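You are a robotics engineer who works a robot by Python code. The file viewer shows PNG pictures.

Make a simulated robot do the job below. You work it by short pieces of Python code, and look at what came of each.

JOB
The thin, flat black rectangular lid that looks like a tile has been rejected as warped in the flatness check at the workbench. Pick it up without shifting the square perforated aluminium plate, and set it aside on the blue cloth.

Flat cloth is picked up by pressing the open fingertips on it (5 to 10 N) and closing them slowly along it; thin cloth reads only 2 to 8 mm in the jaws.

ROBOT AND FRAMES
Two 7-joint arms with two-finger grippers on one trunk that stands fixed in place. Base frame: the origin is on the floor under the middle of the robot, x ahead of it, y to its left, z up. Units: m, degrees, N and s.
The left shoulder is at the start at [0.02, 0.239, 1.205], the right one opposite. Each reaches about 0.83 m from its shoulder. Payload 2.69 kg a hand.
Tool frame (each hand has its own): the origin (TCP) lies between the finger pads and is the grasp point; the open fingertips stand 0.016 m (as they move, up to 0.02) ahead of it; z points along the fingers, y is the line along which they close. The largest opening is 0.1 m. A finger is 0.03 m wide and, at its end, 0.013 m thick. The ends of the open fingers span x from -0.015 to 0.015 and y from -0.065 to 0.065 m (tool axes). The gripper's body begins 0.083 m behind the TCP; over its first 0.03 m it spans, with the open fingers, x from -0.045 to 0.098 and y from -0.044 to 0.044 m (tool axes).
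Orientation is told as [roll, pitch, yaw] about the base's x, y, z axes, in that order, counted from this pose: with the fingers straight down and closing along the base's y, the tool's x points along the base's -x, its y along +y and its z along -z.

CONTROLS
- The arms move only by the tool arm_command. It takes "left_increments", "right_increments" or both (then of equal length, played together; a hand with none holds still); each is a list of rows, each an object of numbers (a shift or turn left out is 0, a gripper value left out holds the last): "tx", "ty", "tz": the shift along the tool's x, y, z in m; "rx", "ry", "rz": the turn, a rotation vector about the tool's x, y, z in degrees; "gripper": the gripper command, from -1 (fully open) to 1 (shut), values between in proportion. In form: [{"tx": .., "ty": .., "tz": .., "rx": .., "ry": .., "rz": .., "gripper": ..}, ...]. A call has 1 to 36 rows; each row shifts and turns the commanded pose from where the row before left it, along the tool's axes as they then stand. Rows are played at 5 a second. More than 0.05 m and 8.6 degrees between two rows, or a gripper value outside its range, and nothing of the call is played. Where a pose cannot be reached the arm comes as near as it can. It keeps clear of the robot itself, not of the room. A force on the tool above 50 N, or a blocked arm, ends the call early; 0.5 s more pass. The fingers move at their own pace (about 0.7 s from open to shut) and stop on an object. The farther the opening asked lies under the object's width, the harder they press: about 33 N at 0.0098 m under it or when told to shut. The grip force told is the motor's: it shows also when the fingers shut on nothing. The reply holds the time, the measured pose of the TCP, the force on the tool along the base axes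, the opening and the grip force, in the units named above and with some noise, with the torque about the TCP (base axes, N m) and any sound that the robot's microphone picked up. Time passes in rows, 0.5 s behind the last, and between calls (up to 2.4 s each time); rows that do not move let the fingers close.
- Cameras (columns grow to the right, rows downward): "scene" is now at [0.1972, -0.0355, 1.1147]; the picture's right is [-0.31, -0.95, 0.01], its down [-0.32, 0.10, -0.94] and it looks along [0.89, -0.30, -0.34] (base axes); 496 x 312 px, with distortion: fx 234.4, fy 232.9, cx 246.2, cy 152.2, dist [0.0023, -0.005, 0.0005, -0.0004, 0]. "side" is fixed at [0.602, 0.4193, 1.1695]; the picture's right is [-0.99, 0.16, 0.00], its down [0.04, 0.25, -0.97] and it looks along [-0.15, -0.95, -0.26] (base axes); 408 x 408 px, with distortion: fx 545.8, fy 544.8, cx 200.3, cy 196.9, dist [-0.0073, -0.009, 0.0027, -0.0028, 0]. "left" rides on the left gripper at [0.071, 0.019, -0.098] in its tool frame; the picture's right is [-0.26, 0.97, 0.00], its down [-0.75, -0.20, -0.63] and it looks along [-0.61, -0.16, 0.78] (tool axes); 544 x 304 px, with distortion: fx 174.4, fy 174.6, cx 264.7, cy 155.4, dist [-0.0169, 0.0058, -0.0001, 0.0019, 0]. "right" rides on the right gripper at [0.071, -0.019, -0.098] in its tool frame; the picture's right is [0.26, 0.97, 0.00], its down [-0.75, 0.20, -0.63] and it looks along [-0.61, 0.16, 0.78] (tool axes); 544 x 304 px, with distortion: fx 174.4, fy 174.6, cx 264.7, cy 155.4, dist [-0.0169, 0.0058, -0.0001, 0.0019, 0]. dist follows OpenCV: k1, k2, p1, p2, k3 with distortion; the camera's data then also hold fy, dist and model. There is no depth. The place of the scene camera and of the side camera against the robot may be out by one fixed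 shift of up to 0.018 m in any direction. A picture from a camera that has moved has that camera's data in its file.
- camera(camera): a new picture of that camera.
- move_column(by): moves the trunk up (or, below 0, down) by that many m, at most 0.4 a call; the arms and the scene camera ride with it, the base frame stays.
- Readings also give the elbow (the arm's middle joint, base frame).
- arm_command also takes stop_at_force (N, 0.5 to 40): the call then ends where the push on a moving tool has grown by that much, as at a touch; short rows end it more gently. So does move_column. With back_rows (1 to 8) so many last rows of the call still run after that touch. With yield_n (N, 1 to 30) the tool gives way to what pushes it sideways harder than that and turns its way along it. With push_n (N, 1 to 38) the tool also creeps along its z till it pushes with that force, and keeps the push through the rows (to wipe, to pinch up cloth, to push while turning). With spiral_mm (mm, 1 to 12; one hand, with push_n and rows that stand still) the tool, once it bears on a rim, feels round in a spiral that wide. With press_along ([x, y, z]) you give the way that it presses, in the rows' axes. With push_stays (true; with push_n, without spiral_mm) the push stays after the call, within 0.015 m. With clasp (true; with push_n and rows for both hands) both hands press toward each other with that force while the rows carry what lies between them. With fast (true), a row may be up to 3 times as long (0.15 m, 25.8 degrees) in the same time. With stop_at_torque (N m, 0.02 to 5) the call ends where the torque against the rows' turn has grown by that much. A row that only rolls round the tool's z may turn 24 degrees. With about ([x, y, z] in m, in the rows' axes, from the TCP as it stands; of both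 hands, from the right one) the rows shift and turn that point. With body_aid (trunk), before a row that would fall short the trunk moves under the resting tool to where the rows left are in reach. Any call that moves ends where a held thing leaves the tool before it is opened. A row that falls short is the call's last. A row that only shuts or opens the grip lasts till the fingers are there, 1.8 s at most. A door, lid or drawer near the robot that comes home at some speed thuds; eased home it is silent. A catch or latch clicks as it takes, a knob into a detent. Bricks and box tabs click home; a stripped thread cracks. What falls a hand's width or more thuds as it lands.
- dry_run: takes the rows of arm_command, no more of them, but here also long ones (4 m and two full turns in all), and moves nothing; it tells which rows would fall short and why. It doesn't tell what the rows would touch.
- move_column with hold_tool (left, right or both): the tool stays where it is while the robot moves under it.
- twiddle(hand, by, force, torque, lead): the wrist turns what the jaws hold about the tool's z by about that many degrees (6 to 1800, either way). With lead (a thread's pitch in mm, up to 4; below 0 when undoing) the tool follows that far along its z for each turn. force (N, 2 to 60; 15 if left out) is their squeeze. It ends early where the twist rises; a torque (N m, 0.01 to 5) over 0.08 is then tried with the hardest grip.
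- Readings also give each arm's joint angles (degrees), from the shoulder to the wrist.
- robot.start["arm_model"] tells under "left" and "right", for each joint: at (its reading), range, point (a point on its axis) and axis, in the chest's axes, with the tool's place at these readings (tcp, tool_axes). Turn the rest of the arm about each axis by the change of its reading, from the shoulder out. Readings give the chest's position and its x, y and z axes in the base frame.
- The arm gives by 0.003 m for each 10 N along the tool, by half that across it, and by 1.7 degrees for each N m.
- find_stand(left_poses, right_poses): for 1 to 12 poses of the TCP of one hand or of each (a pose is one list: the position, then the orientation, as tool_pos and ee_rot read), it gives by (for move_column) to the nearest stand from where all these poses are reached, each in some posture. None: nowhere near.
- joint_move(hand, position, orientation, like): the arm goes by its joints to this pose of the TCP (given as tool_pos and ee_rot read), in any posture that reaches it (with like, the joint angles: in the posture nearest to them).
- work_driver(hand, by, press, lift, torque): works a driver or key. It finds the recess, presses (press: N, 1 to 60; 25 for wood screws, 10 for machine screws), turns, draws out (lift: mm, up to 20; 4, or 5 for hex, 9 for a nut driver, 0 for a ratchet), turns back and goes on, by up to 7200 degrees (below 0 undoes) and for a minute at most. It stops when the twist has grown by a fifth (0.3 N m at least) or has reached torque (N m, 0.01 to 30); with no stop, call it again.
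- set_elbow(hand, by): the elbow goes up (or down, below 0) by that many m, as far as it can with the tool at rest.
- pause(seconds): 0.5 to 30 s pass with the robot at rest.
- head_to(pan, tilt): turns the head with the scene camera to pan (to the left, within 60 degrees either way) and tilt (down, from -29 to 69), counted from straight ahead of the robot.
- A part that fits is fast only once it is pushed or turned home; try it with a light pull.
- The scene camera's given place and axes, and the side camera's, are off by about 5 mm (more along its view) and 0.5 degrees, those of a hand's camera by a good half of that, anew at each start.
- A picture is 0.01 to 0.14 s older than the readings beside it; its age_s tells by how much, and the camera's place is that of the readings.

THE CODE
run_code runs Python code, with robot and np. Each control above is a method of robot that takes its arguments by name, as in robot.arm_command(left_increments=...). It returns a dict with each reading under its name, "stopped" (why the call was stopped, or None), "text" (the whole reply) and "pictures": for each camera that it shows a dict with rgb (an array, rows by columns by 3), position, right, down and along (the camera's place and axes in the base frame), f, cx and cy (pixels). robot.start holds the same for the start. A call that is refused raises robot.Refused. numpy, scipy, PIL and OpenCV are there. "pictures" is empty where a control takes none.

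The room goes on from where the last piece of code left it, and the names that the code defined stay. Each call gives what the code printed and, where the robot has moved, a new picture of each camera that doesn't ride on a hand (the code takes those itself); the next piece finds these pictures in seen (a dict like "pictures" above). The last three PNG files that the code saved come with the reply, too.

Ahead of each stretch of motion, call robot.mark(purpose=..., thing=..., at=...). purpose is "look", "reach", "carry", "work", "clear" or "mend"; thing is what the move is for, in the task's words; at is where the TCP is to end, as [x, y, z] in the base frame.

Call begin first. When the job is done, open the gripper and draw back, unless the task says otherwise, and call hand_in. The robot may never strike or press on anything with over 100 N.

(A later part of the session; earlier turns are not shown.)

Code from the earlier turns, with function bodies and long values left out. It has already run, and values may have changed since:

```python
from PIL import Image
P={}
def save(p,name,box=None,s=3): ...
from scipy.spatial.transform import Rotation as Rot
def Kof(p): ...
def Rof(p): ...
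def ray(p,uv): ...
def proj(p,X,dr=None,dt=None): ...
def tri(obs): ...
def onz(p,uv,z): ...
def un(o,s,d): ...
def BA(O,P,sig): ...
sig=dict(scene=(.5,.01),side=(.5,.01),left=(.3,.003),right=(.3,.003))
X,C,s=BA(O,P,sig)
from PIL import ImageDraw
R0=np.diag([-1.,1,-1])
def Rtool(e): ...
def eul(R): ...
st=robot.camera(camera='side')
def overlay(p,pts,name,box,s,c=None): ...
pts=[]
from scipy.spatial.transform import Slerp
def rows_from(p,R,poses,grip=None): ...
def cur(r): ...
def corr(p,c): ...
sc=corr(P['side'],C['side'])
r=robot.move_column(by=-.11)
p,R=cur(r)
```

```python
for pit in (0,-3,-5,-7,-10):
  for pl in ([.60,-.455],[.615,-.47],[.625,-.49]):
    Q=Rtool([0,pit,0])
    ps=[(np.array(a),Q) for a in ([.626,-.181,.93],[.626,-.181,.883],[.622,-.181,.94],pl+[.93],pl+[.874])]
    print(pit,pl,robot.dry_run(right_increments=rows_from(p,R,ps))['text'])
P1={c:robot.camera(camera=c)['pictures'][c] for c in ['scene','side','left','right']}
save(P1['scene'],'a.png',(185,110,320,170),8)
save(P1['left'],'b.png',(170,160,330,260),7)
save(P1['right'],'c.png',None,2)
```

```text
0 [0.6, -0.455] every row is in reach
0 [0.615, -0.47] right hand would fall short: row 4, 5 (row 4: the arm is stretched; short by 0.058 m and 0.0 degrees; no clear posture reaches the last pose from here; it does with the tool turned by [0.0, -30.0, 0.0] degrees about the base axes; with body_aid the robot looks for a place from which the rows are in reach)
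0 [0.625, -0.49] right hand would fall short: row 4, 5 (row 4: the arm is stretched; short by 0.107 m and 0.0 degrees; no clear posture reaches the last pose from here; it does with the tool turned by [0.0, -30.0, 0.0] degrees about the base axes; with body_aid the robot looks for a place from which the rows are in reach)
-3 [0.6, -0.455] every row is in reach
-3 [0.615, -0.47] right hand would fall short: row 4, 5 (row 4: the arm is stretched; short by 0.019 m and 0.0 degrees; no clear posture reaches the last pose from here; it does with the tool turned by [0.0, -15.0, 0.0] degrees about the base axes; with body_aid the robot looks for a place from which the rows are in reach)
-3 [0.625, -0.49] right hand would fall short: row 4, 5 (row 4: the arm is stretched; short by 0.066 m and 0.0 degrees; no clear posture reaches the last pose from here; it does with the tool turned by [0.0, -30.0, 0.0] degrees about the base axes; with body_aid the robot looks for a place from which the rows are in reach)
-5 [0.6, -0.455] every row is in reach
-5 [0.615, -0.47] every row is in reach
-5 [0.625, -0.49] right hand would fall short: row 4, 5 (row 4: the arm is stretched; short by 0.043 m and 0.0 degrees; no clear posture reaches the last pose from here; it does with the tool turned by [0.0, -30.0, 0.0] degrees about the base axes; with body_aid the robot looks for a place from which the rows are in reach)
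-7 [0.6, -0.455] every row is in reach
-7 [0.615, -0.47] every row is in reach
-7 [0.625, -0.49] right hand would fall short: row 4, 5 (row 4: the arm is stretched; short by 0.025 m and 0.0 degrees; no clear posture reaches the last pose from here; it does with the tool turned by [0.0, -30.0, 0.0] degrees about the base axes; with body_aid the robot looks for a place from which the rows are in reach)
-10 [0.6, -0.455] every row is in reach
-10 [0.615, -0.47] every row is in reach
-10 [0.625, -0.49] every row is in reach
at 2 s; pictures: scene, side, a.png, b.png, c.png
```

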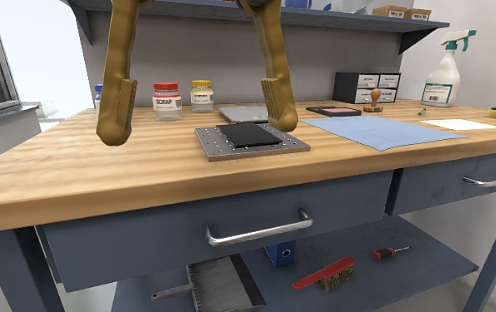

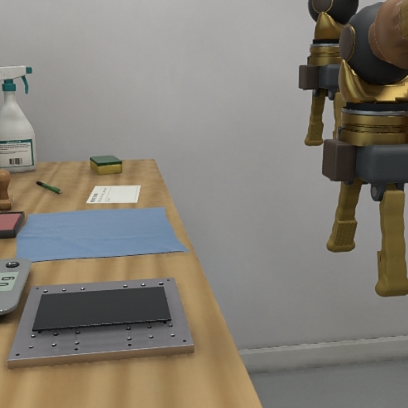

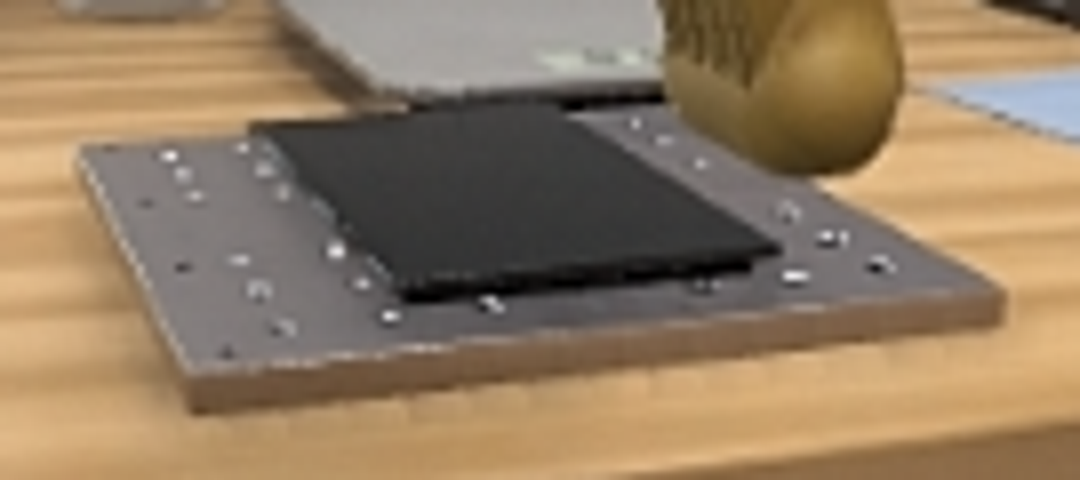

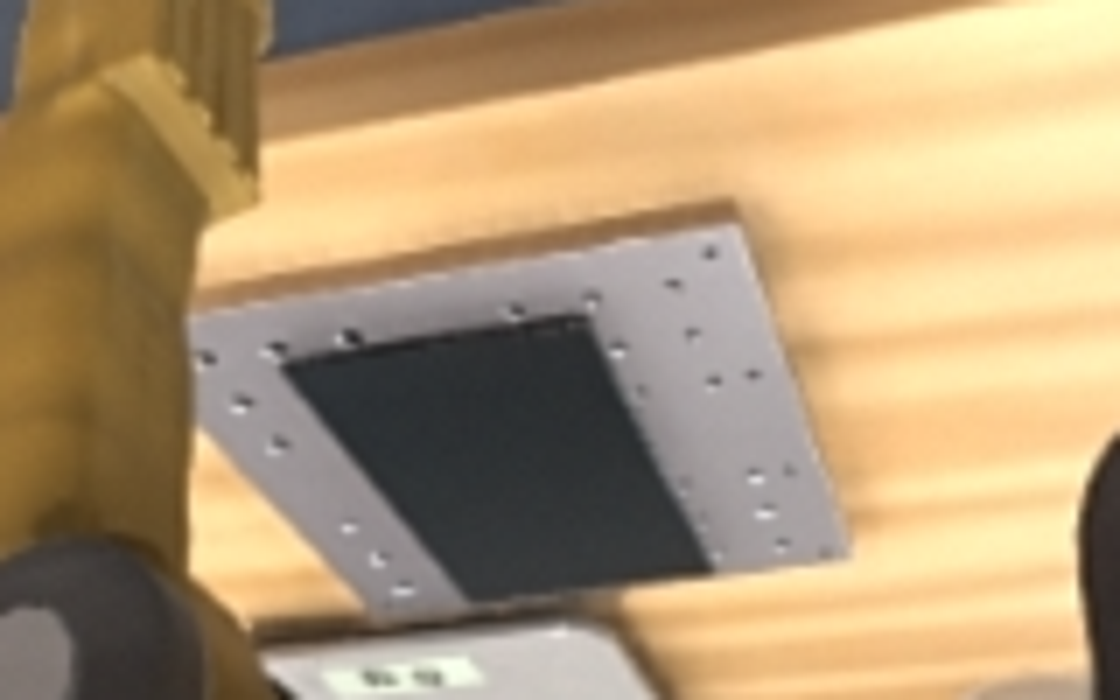

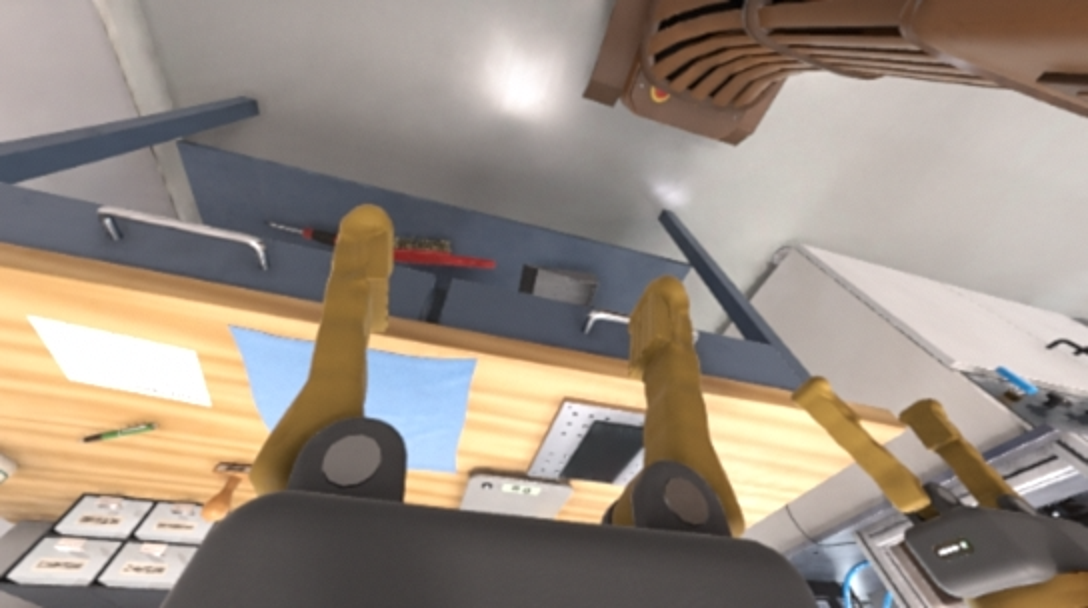

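```python
from math import comb
def bez(ctrl,n,Ra,Rb,ease=True):
    ctrl=np.array(ctrl,float);m=len(ctrl)-1
    u=np.linspace(0,1,400);B=np.array([comb(m,i)*u**i*(1-u)**(m-i) for i in range(m+1)]).T@ctrl
    L=np.r_[0,np.cumsum(np.linalg.norm(np.diff(B,axis=0),axis=1))];L/=L[-1]
    t=np.arange(1,n+1)/n;s=3*t**2-2*t**3 if ease else t
    sl=Slerp([0,1],Rot.from_matrix([Ra,Rb]))
    return [(np.array([np.interp(a,L,B[:,k]) for k in range(3)]),sl(min(1,a)).as_matrix()) for a in s]
Q=Rtool([0,-7,0]);g=np.array([.621,-.181,.918])
ps=bez([p,[.45,-.33,1.02],[.61,-.185,1.0],g],17,R,Q)
rows=rows_from(p,R,ps,-1)
print(max(np.linalg.norm([a['tx'],a['ty'],a['tz']]) for a in rows))
d=robot.dry_run(right_increments=rows)['text'];print(d)
if 'every row' in d:
    robot.mark(purpose='reach',thing='black rectangular lid',at=g.tolist())
    r=robot.arm_command(right_increments=rows);print(r['text'])
    P2={c:robot.camera(camera=c)['pictures'][c] for c in ['scene','side','left','right']}
    save(P2['right'],'a.png',(120,40,420,270),4)
    save(P2['side'],'b.png',(0,220,220,380),5)
    save(P2['left'],'c.png',(170,160,330,280),7)
```

```text
0.03885043990330134
every row is in reach
time_s: 6.5
left_tool_pos: [0.3589, -0.0659, 0.9657]
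left_ee_rot: [0.1, 0.1, 0.0]
left_ft_force: [-0.1, 0.3, 0.2]
left_torque: [-0.01, 0.01, -0.01]
left_finger_gap: 0.0999
left_grasp_force: 0.0
left_joint angles: [114.8, 3.2, 79.7, 98.8, 112.7, 78.5, -88.9]
left_elbow: [0.3185, 0.2284, 1.2258]
right_tool_pos: [0.6204, -0.18, 0.9179]
right_ee_rot: [0.1, -6.6, 0.1]
right_ft_force: [0.1, 0.1, 0.8]
right_torque: [0.01, -0.03, 0.01]
right_finger_gap: 0.0999
right_grasp_force: 0.0
right_joint angles: [122.6, -15.8, -16.0, 62.4, 25.8, -56.2, -7.6]
right_elbow: [0.2982, -0.1595, 1.242]
right joints allow a turn about the tool's z of: [20.0, -190.0]
trunk travel left (down, up): [-0.322, 0.368]
chest position: [0.0194, -0.0002, 1.0945]
chest axes: [[0.9999, -0.0001, -0.0173], [0.0001, 1.0, 0.0], [0.0173, 0.0, 0.9999]]
head pan, tilt: [-18.2, 18.8]
at 7 s; pictures: scene, side, a.png, b.png, c.png
```

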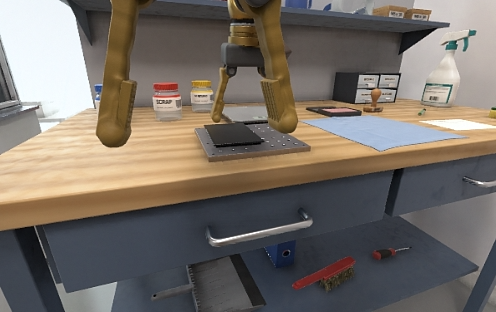

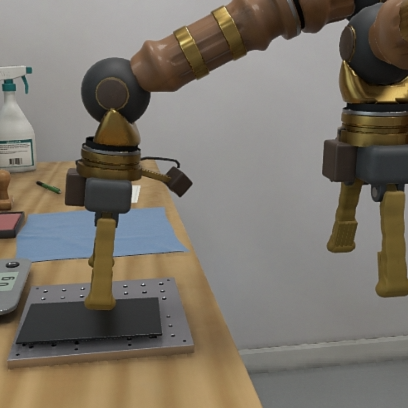

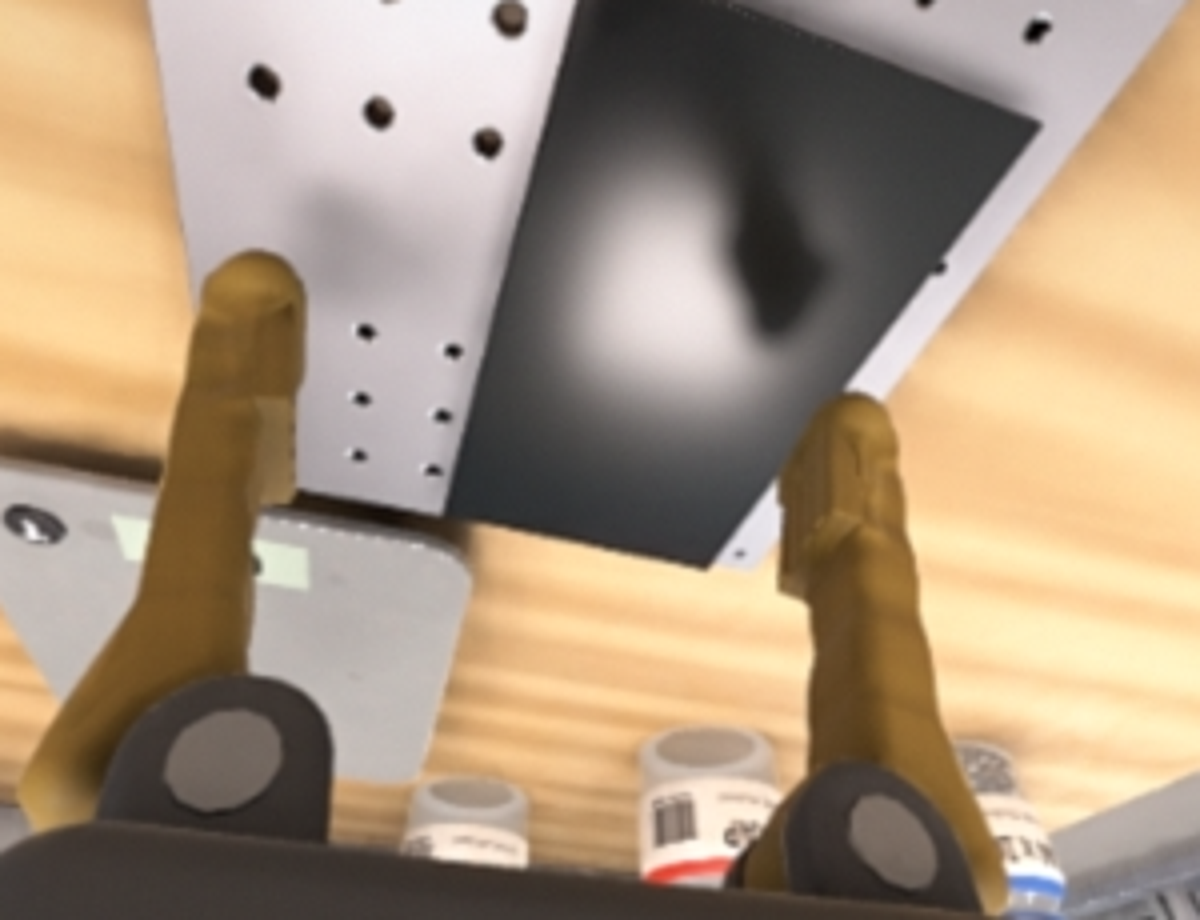

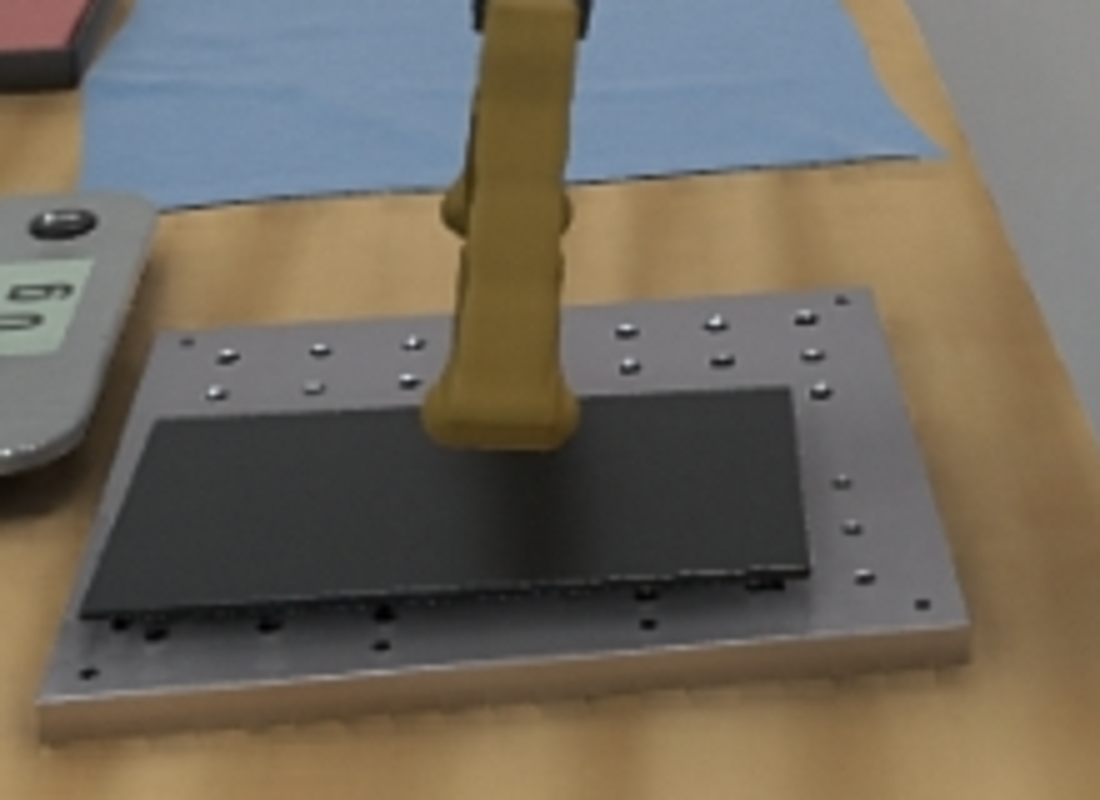

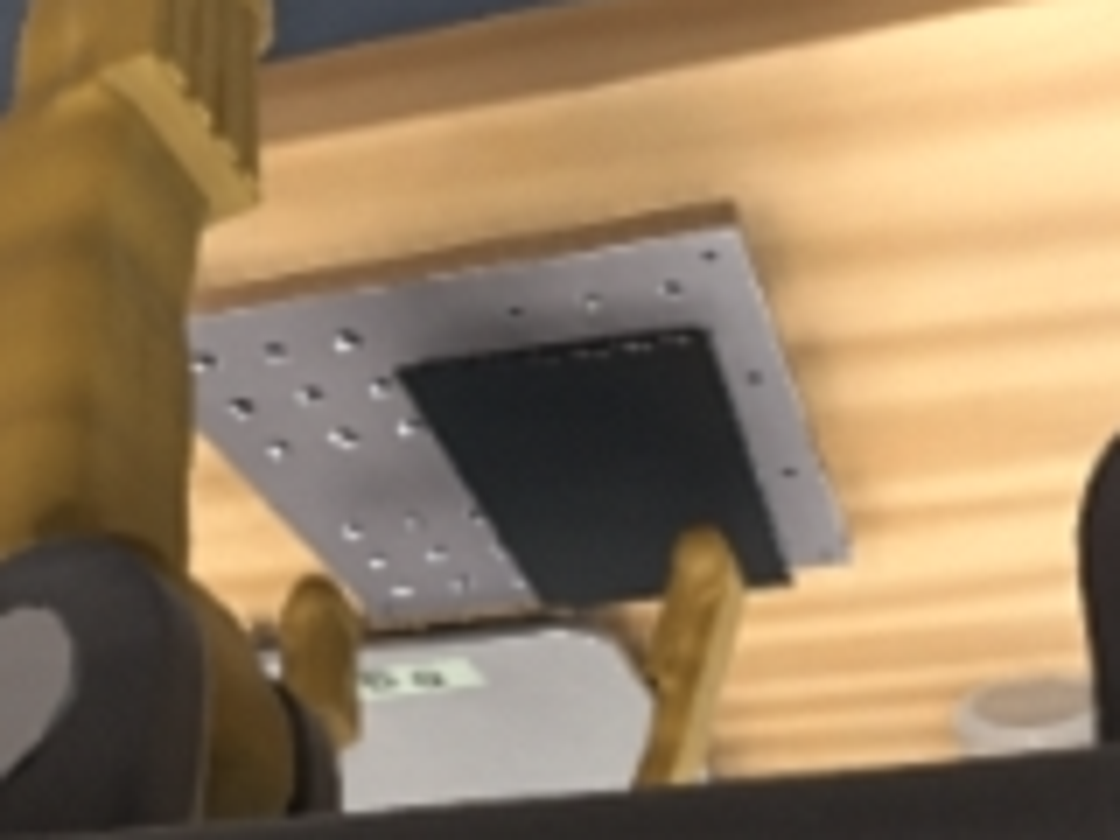

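```python
P3={c:robot.camera(camera=c)['pictures'][c] for c in ['scene','side','left','right']}
for c in P3: print(c,np.abs(P3[c]['rgb'].astype(float)-P2[c]['rgb']).mean())
save(P3['right'],'a.png',(130,0,450,200),4)
save(P3['side'],'b.png',(0,220,220,380),5)
save(P3['scene'],'c.png',(185,95,320,170),8)
```

```text
scene 0.7967673007995588
side 0.7973275503011662
left 9.53452334881321
right 1.196233633255934
at 7 s; pictures: a.png, b.png, c.png
```

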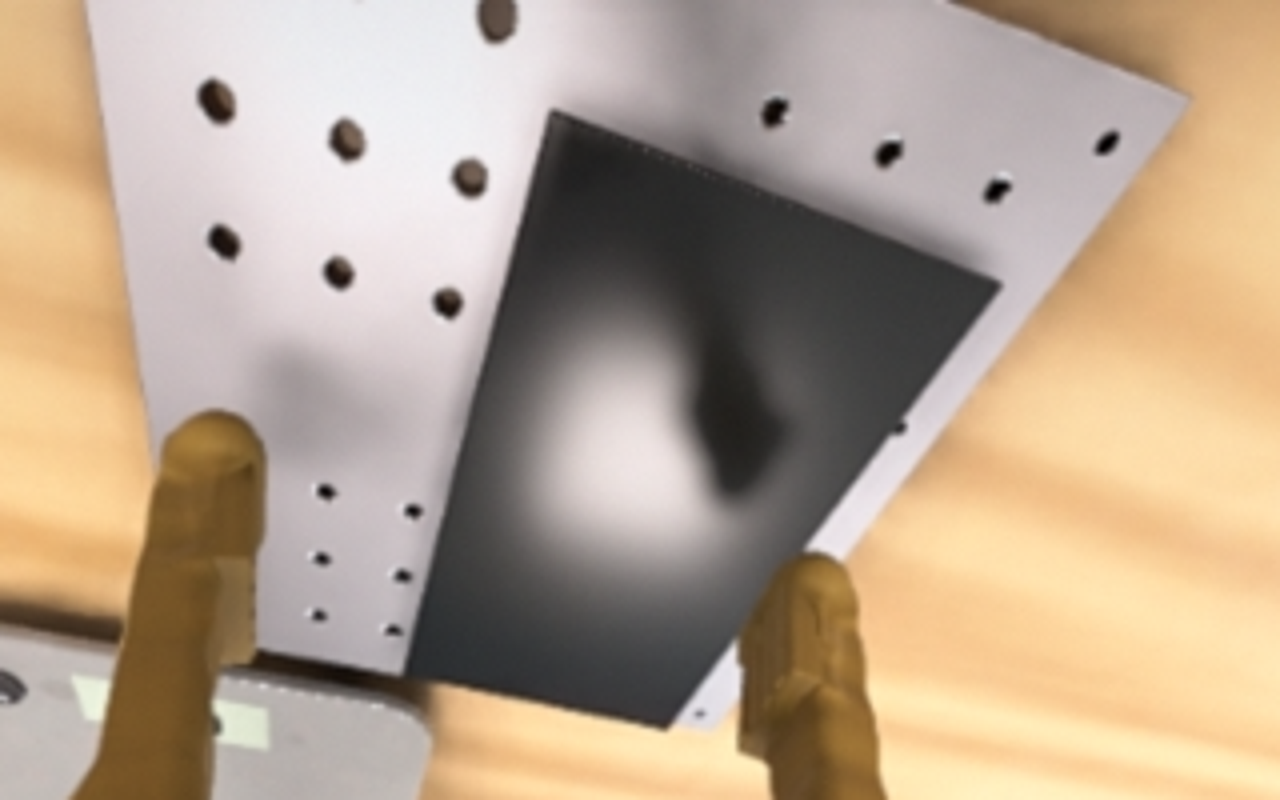

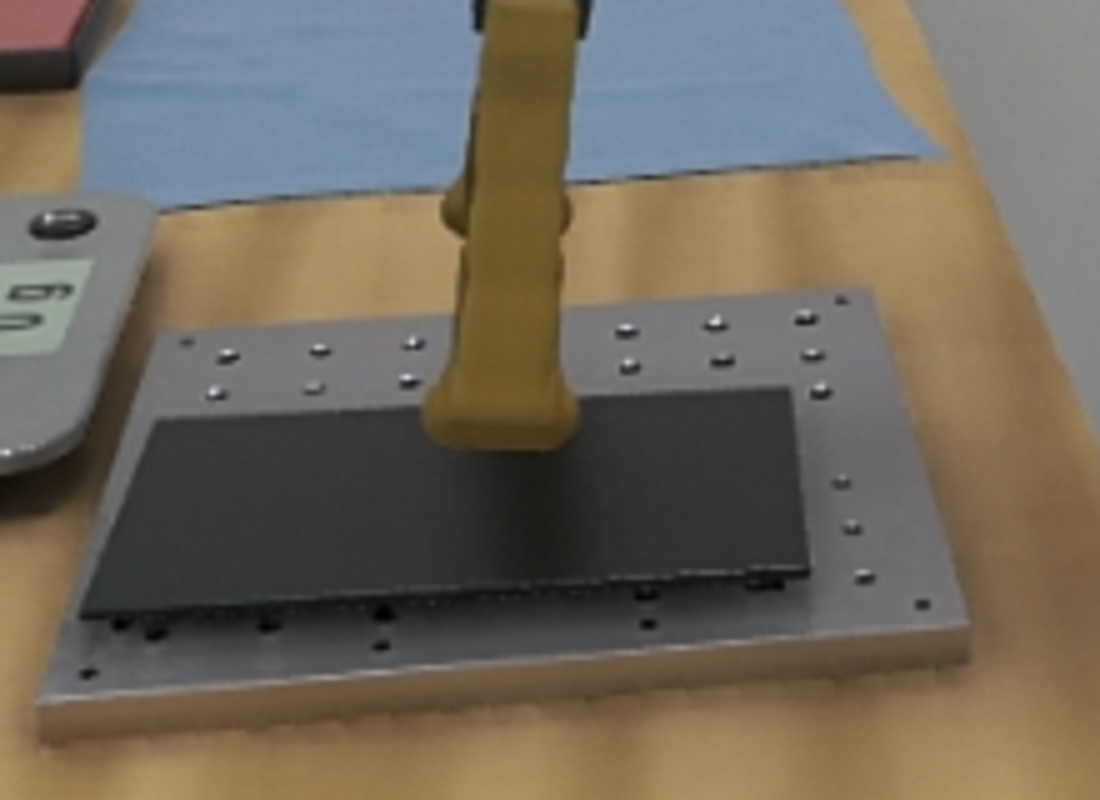

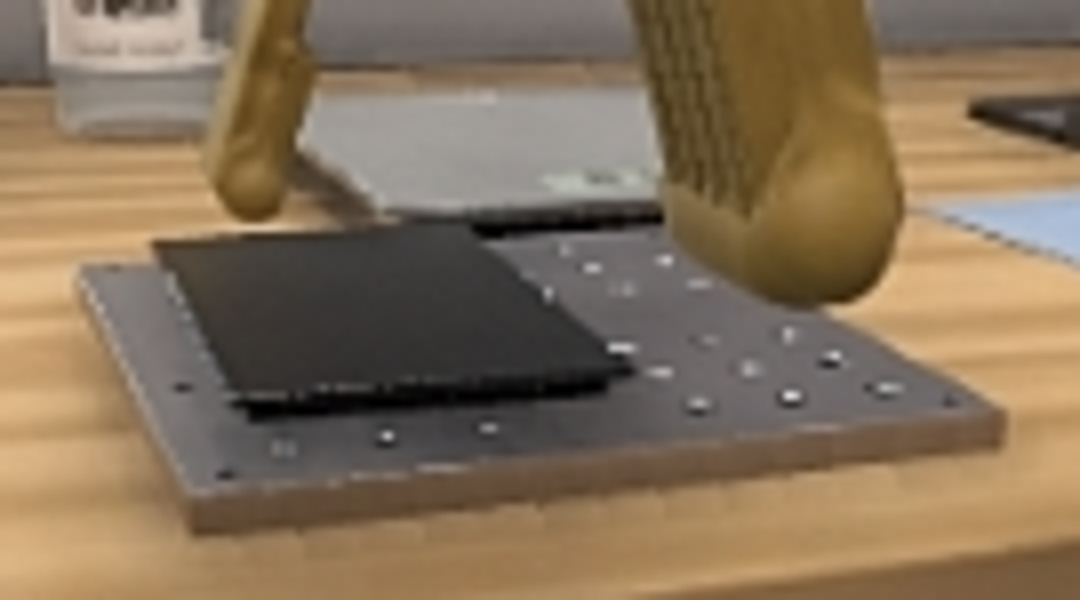

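```python
O3={}
O3['right']=un((130,0),4,dict(r1c3=(497,18),r2c1=(216,101),r2c2=(347,139),r2c3=(470,178),r3c1=(224,242),r3c2=(339,272),r3c3=(448,302),r4c1=(325,491),r4c2=(413,510),r5c1=(321,558),r5c2=(402,575),r6c1=(317,614),r6c2=(392,630),r1c4=(776,112),r1c5=(890,152),r1c6=(997,188),hNL=(1106,143),hFL=(699,713),pNL=(1192,97),NR=(554,112),NL=(1002,286),FL=(668,730),FR=(403,675)))
O3['side']=un((0,220),5,dict(r1c1=(806,318),r2c1=(715,323),r3c1=(626,330),r4c1=(413,343),r5c1=(320,350),r6c1=(228,356),r1c2=(813,354),r2c2=(722,359),r3c2=(629,365),r4c2=(409,381),r5c2=(314,387),r6c2=(217,392),r1c3=(821,390),r1c4=(841,482),r1c5=(852,527),r1c6=(864,576),hNL=(923,604),hFL=(89,673),hNR=(842,300),h1=(649,624),h2=(381,646),pNL=(970,622),pFL=(38,703),pFR=(158,331),pNR=(872,287),NL=(810,568),FL=(80,610),FR=(156,422),NR=(790,387),bNL=(969,662)))
O3['left']=un((170,160),7,dict(r1c1=(203,361),r1c2=(275,350),r1c3=(346,339),r1c4=(516,311),r1c5=(592,301),r1c6=(672,289),r2c1=(240,406),r2c2=(309,395),r2c3=(380,386),r3c1=(277,448),r3c2=(344,436),hNL=(709,256),h1=(754,377),h2=(790,471),hFL=(826,555),pNL=(738,227),pFL=(852,560),pFR=(375,622),NR=(398,372),NL=(706,332),FL=(793,585),FR=(542,606)))
O3['scene']=un((185,95),8,dict(pNL=(188,497),pNR=(1005,412),pFL=(76,267),NL=(232,399),NR=(636,367),FL=(151,241),FR=(468,224),hNL=(226,473),h1=(182,387),hNR=(950,401),r1c4=(489,428),r1c5=(387,437),r1c6=(285,447),r1c3=(699,404),r1c2=(792,397),r1c1=(885,388),bNL=(191,537)))
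X3,C3,s=BA(O3,P3,sig)
for k in X3: print(k,X3[k].round(4))
for c in C3: print(c,np.degrees(C3[c][:3]).round(2),C3[c][3:].round(4))
print(s.cost)
for a,b in [('NL','NR'),('FL','FR'),('NL','FL'),('NR','FR')]: print(a,b,np.linalg.norm(X3[a]-X3[b]))
print('centre',np.mean([X3[k] for k in ['NL','NR','FL','FR']],0))
p,R=cur(r)
pts=np.array([p+R@[x,y,z] for x in(-.008,.008) for y,z in [(.0565,.016),(.05,.0095),(.063,.0095),(-.0565,.016),(-.05,.0095),(-.063,.0095)]])
overlay(P3['side'],pts,'a.png',(60,240,140,320),10,C3['side'])
overlay(P3['left'],pts,'b.png',(195,220,295,280),10,C3['left'])
overlay(P3['right'],pts,'c.png',(150,90,370,220),5,C3['right'])
```

```text
FL [ 0.7175 -0.116   0.8655]
FR [ 0.7145 -0.2081  0.865 ]
NL [ 0.5656 -0.1093  0.8655]
NR [ 0.5623 -0.2     0.8652]
bNL [ 0.5331 -0.0945  0.8485]
h1 [ 0.6002 -0.1043  0.8581]
h2 [ 0.6556 -0.1045  0.858 ]
hFL [ 0.7147 -0.1043  0.8577]
hNL [ 0.5418 -0.1038  0.8579]
hNR [ 0.5425 -0.2692  0.857 ]
pFL [ 0.7227 -0.0948  0.8571]
pFR [ 0.7239 -0.2785  0.8571]
pNL [ 0.5327 -0.095   0.8573]
pNR [ 0.5333 -0.2775  0.8568]
r1c1 [ 0.5533 -0.2587  0.8574]
r1c2 [ 0.5535 -0.2353  0.8575]
r1c3 [ 0.5535 -0.2128  0.8578]
r1c4 [ 0.5531 -0.162   0.8579]
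r1c5 [ 0.553  -0.1395  0.8582]
r1c6 [ 0.5528 -0.1173  0.8582]
r2c1 [ 0.5784 -0.2613  0.8566]
r2c2 [ 0.5778 -0.2368  0.8571]
r2c3 [ 0.5778 -0.2129  0.8579]
r3c1 [ 0.6033 -0.2612  0.8565]
r3c2 [ 0.6024 -0.2368  0.8572]
r4c1 [ 0.6541 -0.2352  0.8671]
r4c2 [ 0.6536 -0.2126  0.8671]
r5c1 [ 0.6775 -0.2355  0.8669]
r5c2 [ 0.6769 -0.2127  0.8672]
r6c1 [ 0.7002 -0.2359  0.867 ]
r6c2 [ 0.7001 -0.2131  0.8675]
right [-2.13 -0.2  -0.07] [0.0001 0.0008 0.0038]
side [0.16 0.03 0.09] [ 0.0061  0.0008 -0.0105]
left [-0.11  0.09  0.09] [-0.0002 -0.0003 -0.001 ]
scene [ 0.01  0.27 -0.17] [-0.004  -0.0074 -0.0157]
57.76510312192204
NL NR 0.09075098785325919
FL FR 0.09210335292793681
NL FL 0.15202223129105366
NR FR 0.1524670226893208
centre [ 0.63998513 -0.15833174  0.8653079 ]
at 7 s; pictures: a.png, b.png, c.png
```

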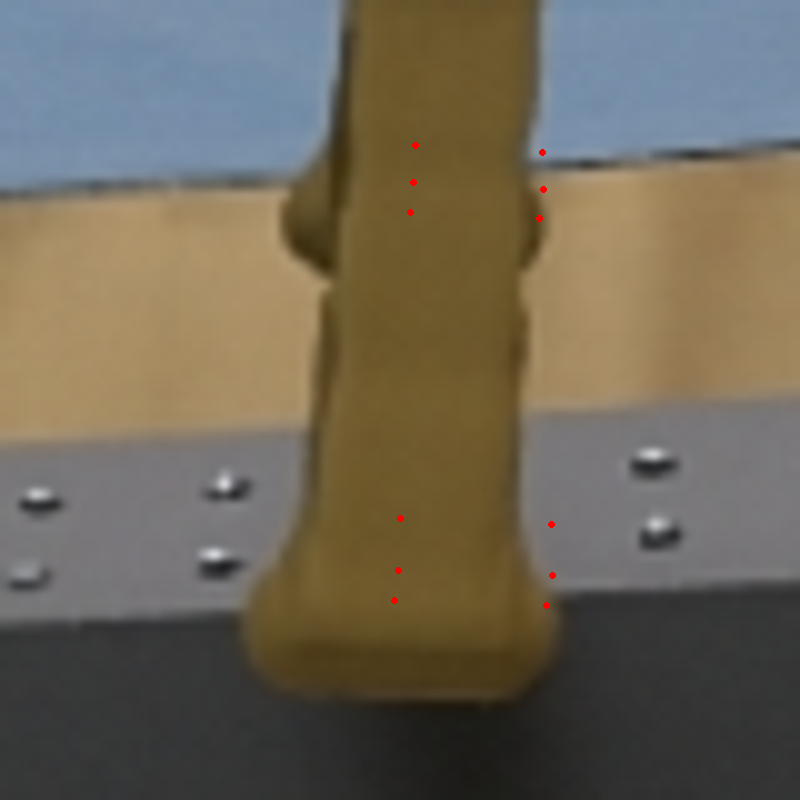

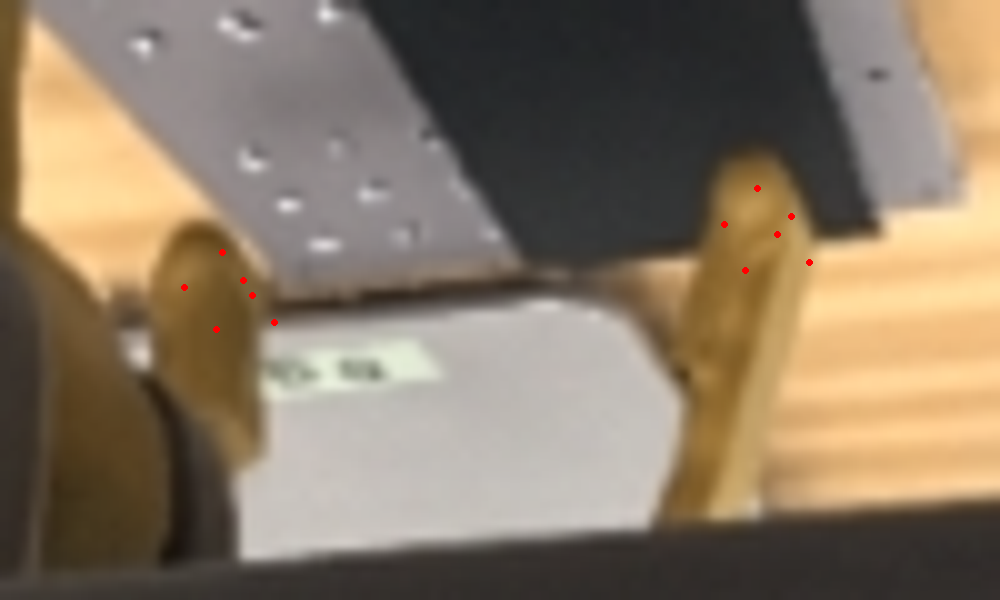

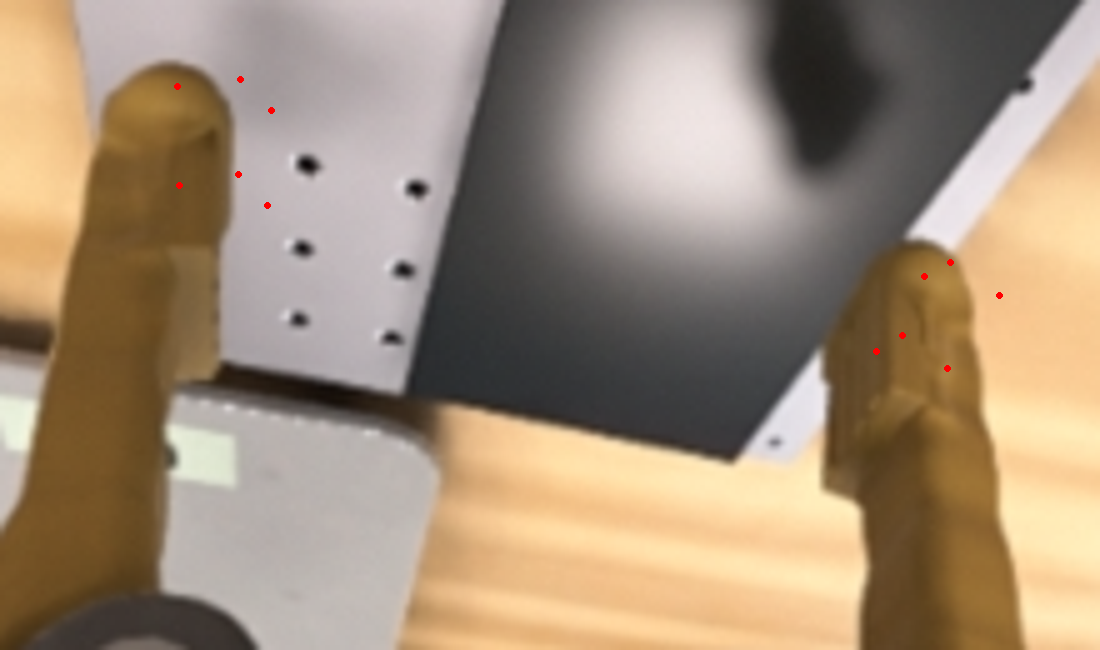

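```python
for i in (4,5,6):
    O3['right'][f'r{i}c3']=O3['right'][f'r{i}c2'];O3['right'][f'r{i}c2']=O3['right'].pop(f'r{i}c1')
O3['left'].update(un((195,220),10,dict(r4c1=(256,158),r5c1=(292,202),r6c1=(326,243),r4c2=(338,146),r5c2=(375,191),r6c2=(408,234))))
X3,C3,s=BA(O3,P3,sig)
for k in X3: print(k,X3[k].round(4))
for c in C3: print(c,np.degrees(C3[c][:3]).round(2),C3[c][3:].round(4))
print(s.cost)
for a,b in [('NL','NR'),('FL','FR'),('NL','FL'),('NR','FR')]: print(a,b,np.linalg.norm(X3[a]-X3[b]))
print('centre',np.mean([X3[k] for k in ['NL','NR','FL','FR']],0))
overlay(P3['side'],pts,'a.png',(60,240,140,320),10,C3['side'])
overlay(P3['left'],pts,'b.png',(195,220,295,280),10,C3['left'])
overlay(P3['right'],pts,'c.png',(150,90,370,220),5,C3['right'])
```

```text
FL [ 0.7141 -0.1129  0.8696]
FR [ 0.7106 -0.203   0.8691]
NL [ 0.5633 -0.1065  0.8694]
NR [ 0.5595 -0.1959  0.8694]
bNL [ 0.5309 -0.0916  0.8525]
h1 [ 0.5977 -0.1015  0.8621]
h2 [ 0.653  -0.1017  0.862 ]
hFL [ 0.7114 -0.1013  0.8618]
hNL [ 0.5397 -0.1008  0.8619]
hNR [ 0.5395 -0.2637  0.8617]
pFL [ 0.7197 -0.092   0.8614]
pFR [ 0.7197 -0.2733  0.8616]
pNL [ 0.5307 -0.0919  0.8615]
pNR [ 0.5303 -0.272   0.8614]
r1c1 [ 0.5503 -0.2532  0.862 ]
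r1c2 [ 0.5506 -0.2303  0.862 ]
r1c3 [ 0.5509 -0.208   0.8623]
r1c4 [ 0.5508 -0.1586  0.8619]
r1c5 [ 0.5508 -0.1364  0.8622]
r1c6 [ 0.5506 -0.1143  0.8622]
r2c1 [ 0.5743 -0.2535  0.8621]
r2c2 [ 0.5741 -0.2306  0.8621]
r2c3 [ 0.5742 -0.208   0.8626]
r3c1 [ 0.5978 -0.2533  0.862 ]
r3c2 [ 0.5976 -0.2307  0.8621]
r4c1 [ 0.6527 -0.2516  0.8629]
r4c2 [ 0.653  -0.2311  0.8619]
r5c1 [ 0.6764 -0.2527  0.8623]
r5c2 [ 0.6764 -0.2312  0.8619]
r6c1 [ 0.6996 -0.2534  0.862 ]
r6c2 [ 0.6999 -0.2317  0.8619]
right [0.   0.12 0.02] [-0.001  -0.0005  0.0023]
side [ 0.2   0.08 -0.25] [ 0.007   0.0015 -0.0074]
left [ 0.01 -0.09  0.19] [ 0.0006  0.0008 -0.0006]
scene [-0.05  0.17 -0.09] [-0.0024 -0.0056 -0.0138]
14.022289091353255
NL NR 0.08950368791116281
FL FR 0.09018196094470772
NL FL 0.15097641073090975
NR FR 0.1512336791898035
centre [ 0.63688923 -0.15454235  0.86938355]
at 7 s; pictures: a.png, b.png, c.png
```

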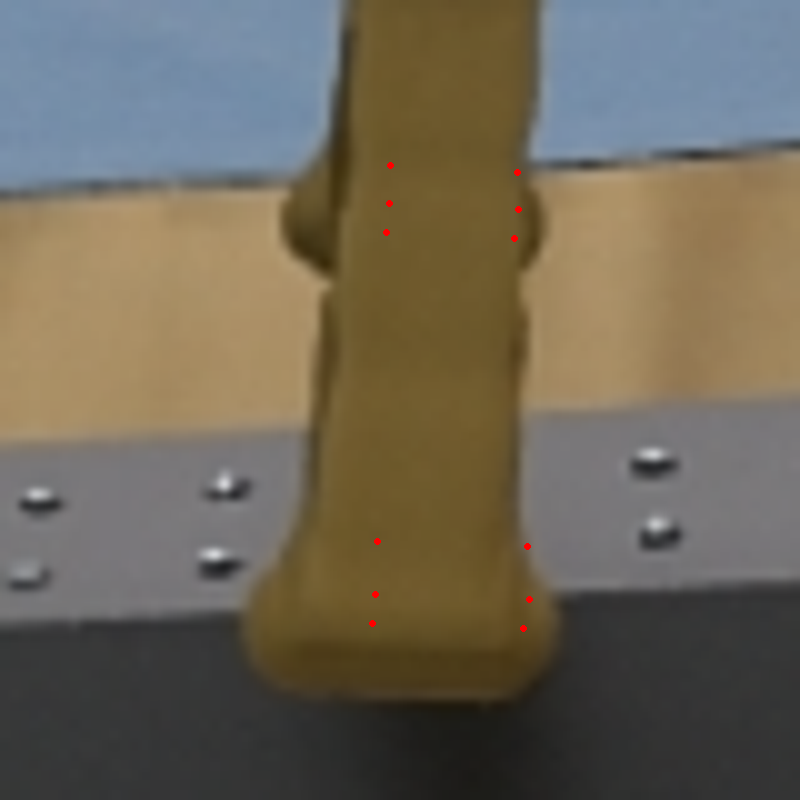

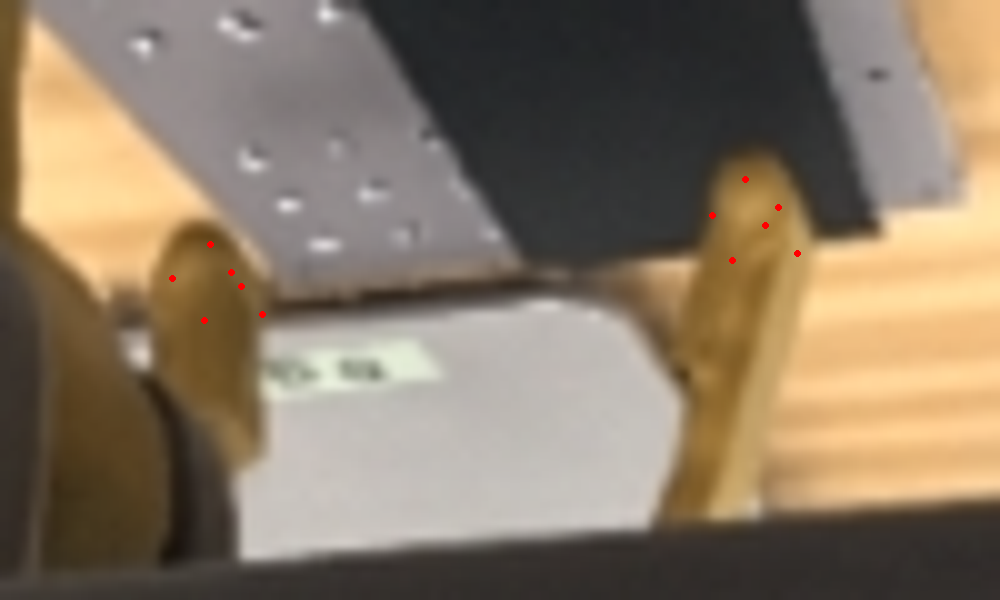

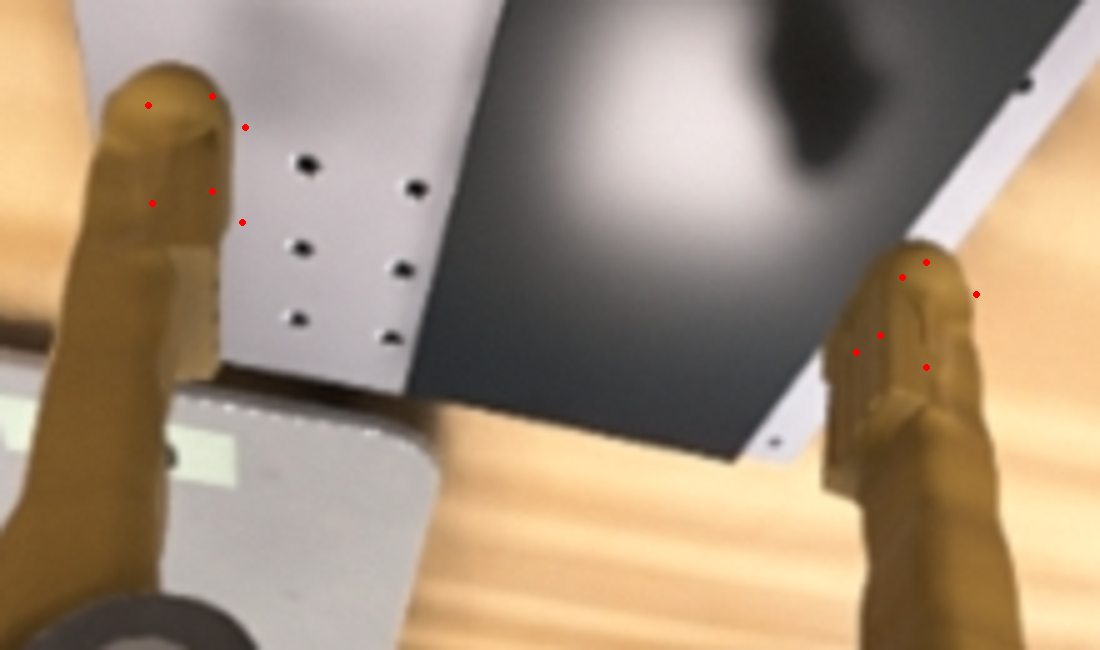

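```python
O3['left'].update(un((195,220),10,dict(fL=(755,190),fR=(197,265))))
O3['side'].update(un((60,240),10,dict(fL=(492,632),fR=(490,220))))
O3['right'].update(un((150,90),5,dict(fL=(918,293),fR=(168,125))))
O3['scene'].update(un((185,95),8,dict(fL=(250,187))))
X3,C3,s=BA(O3,P3,sig)
for k in ['fL','fR','NL','NR','FL','FR','pNL','pFL','bNL','r4c2','r4c1','r3c3','h1','h2']: print(k,X3[k].round(4))
for c in C3: print(c,np.degrees(C3[c][:3]).round(2),C3[c][3:].round(4))
print(s.cost)
for k in ['fL','fR']:
    print(k,'tool',(R.T@(X3[k]-p)).round(4),tri([(corr(P3[c],C3[c]),O3[c][k]) for c in O3 if k in O3[c]])[1])
cen=np.mean([X3[k] for k in ['NL','NR','FL','FR']],0);ax=X3['FL']+X3['FR']-X3['NL']-X3['NR']
print(cen,np.degrees(np.arctan2(ax[1],ax[0])))
for a,b in [('NL','NR'),('FL','FR'),('NL','FL'),('NR','FR'),('fL','fR')]: print(a,b,np.linalg.norm(X3[a]-X3[b]))
```

```text
fL [ 0.619  -0.1223  0.9023]
fR [ 0.6195 -0.2418  0.9026]
NL [ 0.5637 -0.1064  0.8696]
NR [ 0.5598 -0.1955  0.8696]
FL [ 0.7151 -0.1124  0.8696]
FR [ 0.7113 -0.2026  0.8692]
pNL [ 0.5312 -0.092   0.8616]
pFL [ 0.7209 -0.0916  0.8615]
bNL [ 0.5313 -0.0916  0.8526]
r4c2 [ 0.6533 -0.2307  0.862 ]
r4c1 [ 0.6531 -0.2512  0.863 ]
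Traceback (most recent call last):
  File "code14", line 7, in <module>
    for k in ['fL','fR','NL','NR','FL','FR','pNL','pFL','bNL','r4c2','r4c1','r3c3','h1','h2']: print(k,X3[k].round(4))
                                                                                                       ~~^^^
KeyError: 'r3c3'
at 7 s; pictures: none, as the robot has not moved
```

```python
for c in C3: print(c,np.degrees(C3[c][:3]).round(2),C3[c][3:].round(4))
print(s.cost)
for k in ['fL','fR']:
    print(k,'tool',(R.T@(X3[k]-p)).round(4),tri([(corr(P3[c],C3[c]),O3[c][k]) for c in O3 if k in O3[c]])[1])
cen=np.mean([X3[k] for k in ['NL','NR','FL','FR']],0);ax=X3['FL']+X3['FR']-X3['NL']-X3['NR']
print(cen,np.degrees(np.arctan2(ax[1],ax[0])))
for a,b in [('NL','NR'),('FL','FR'),('NL','FL'),('NR','FR'),('fL','fR')]: print(a,b,np.linalg.norm(X3[a]-X3[b]))
print(onz(corr(P3['right'],C3['right']),O3['right']['r4c3'],.862))
sd=corr(P3['side'],C3['side'])
for uv in [(311,625),(492,632),(243,625),(560,632),(320,693),(490,701)]:
    o,d=ray(sd,un((60,240),10,{'a':uv})['a']);print(o+d*(X3['fL'][1]-o[1])/d[1])
save(P3['side'],'a.png',(0,315,100,370),12)
save(P3['side'],'b.png',(100,290,200,360),12)
```

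```text
right [ 0.03 -0.2  -0.02] [-0.0014 -0.0001  0.0015]
side [ 0.31  0.29 -0.46] [ 0.0108  0.0032 -0.0049]
left [ 0.12 -0.11  0.27] [ 0.0008  0.0003 -0.0002]
scene [-0.06  0.16  0.04] [-0.0017 -0.0064 -0.014 ]
22.442800334702717
fL tool [0.0031 0.0577 0.0154] [array([ 0.2, -0.9]), array([-0.4, -0.4]), array([0.1, 0.3]), array([-0. ,  0.2])]
fR tool [ 0.0028 -0.0618  0.015 ] [array([ 1.1, -0.9]), array([-0.6, -0.6]), array([-0.2, -0.1])]
[ 0.63744962 -0.15423988  0.8695264 ] -2.480197627298102
NL NR 0.08913750247925266
FL FR 0.09028076274290683
NL FL 0.15155802205320562
NR FR 0.15169871917183592
fL fR 0.1195246725765097
[ 0.65293805 -0.20794309  0.862     ]
[ 0.63733827 -0.12227579  0.90417147]
[ 0.61842051 -0.12227579  0.90189069]
[ 0.6443977  -0.12227579  0.90471683]
[ 0.61124014 -0.12227579  0.90133471]
[ 0.63674743 -0.12227579  0.8961804 ]
[ 0.61892217 -0.12227579  0.89381538]
at 7 s; pictures: a.png, b.png
```

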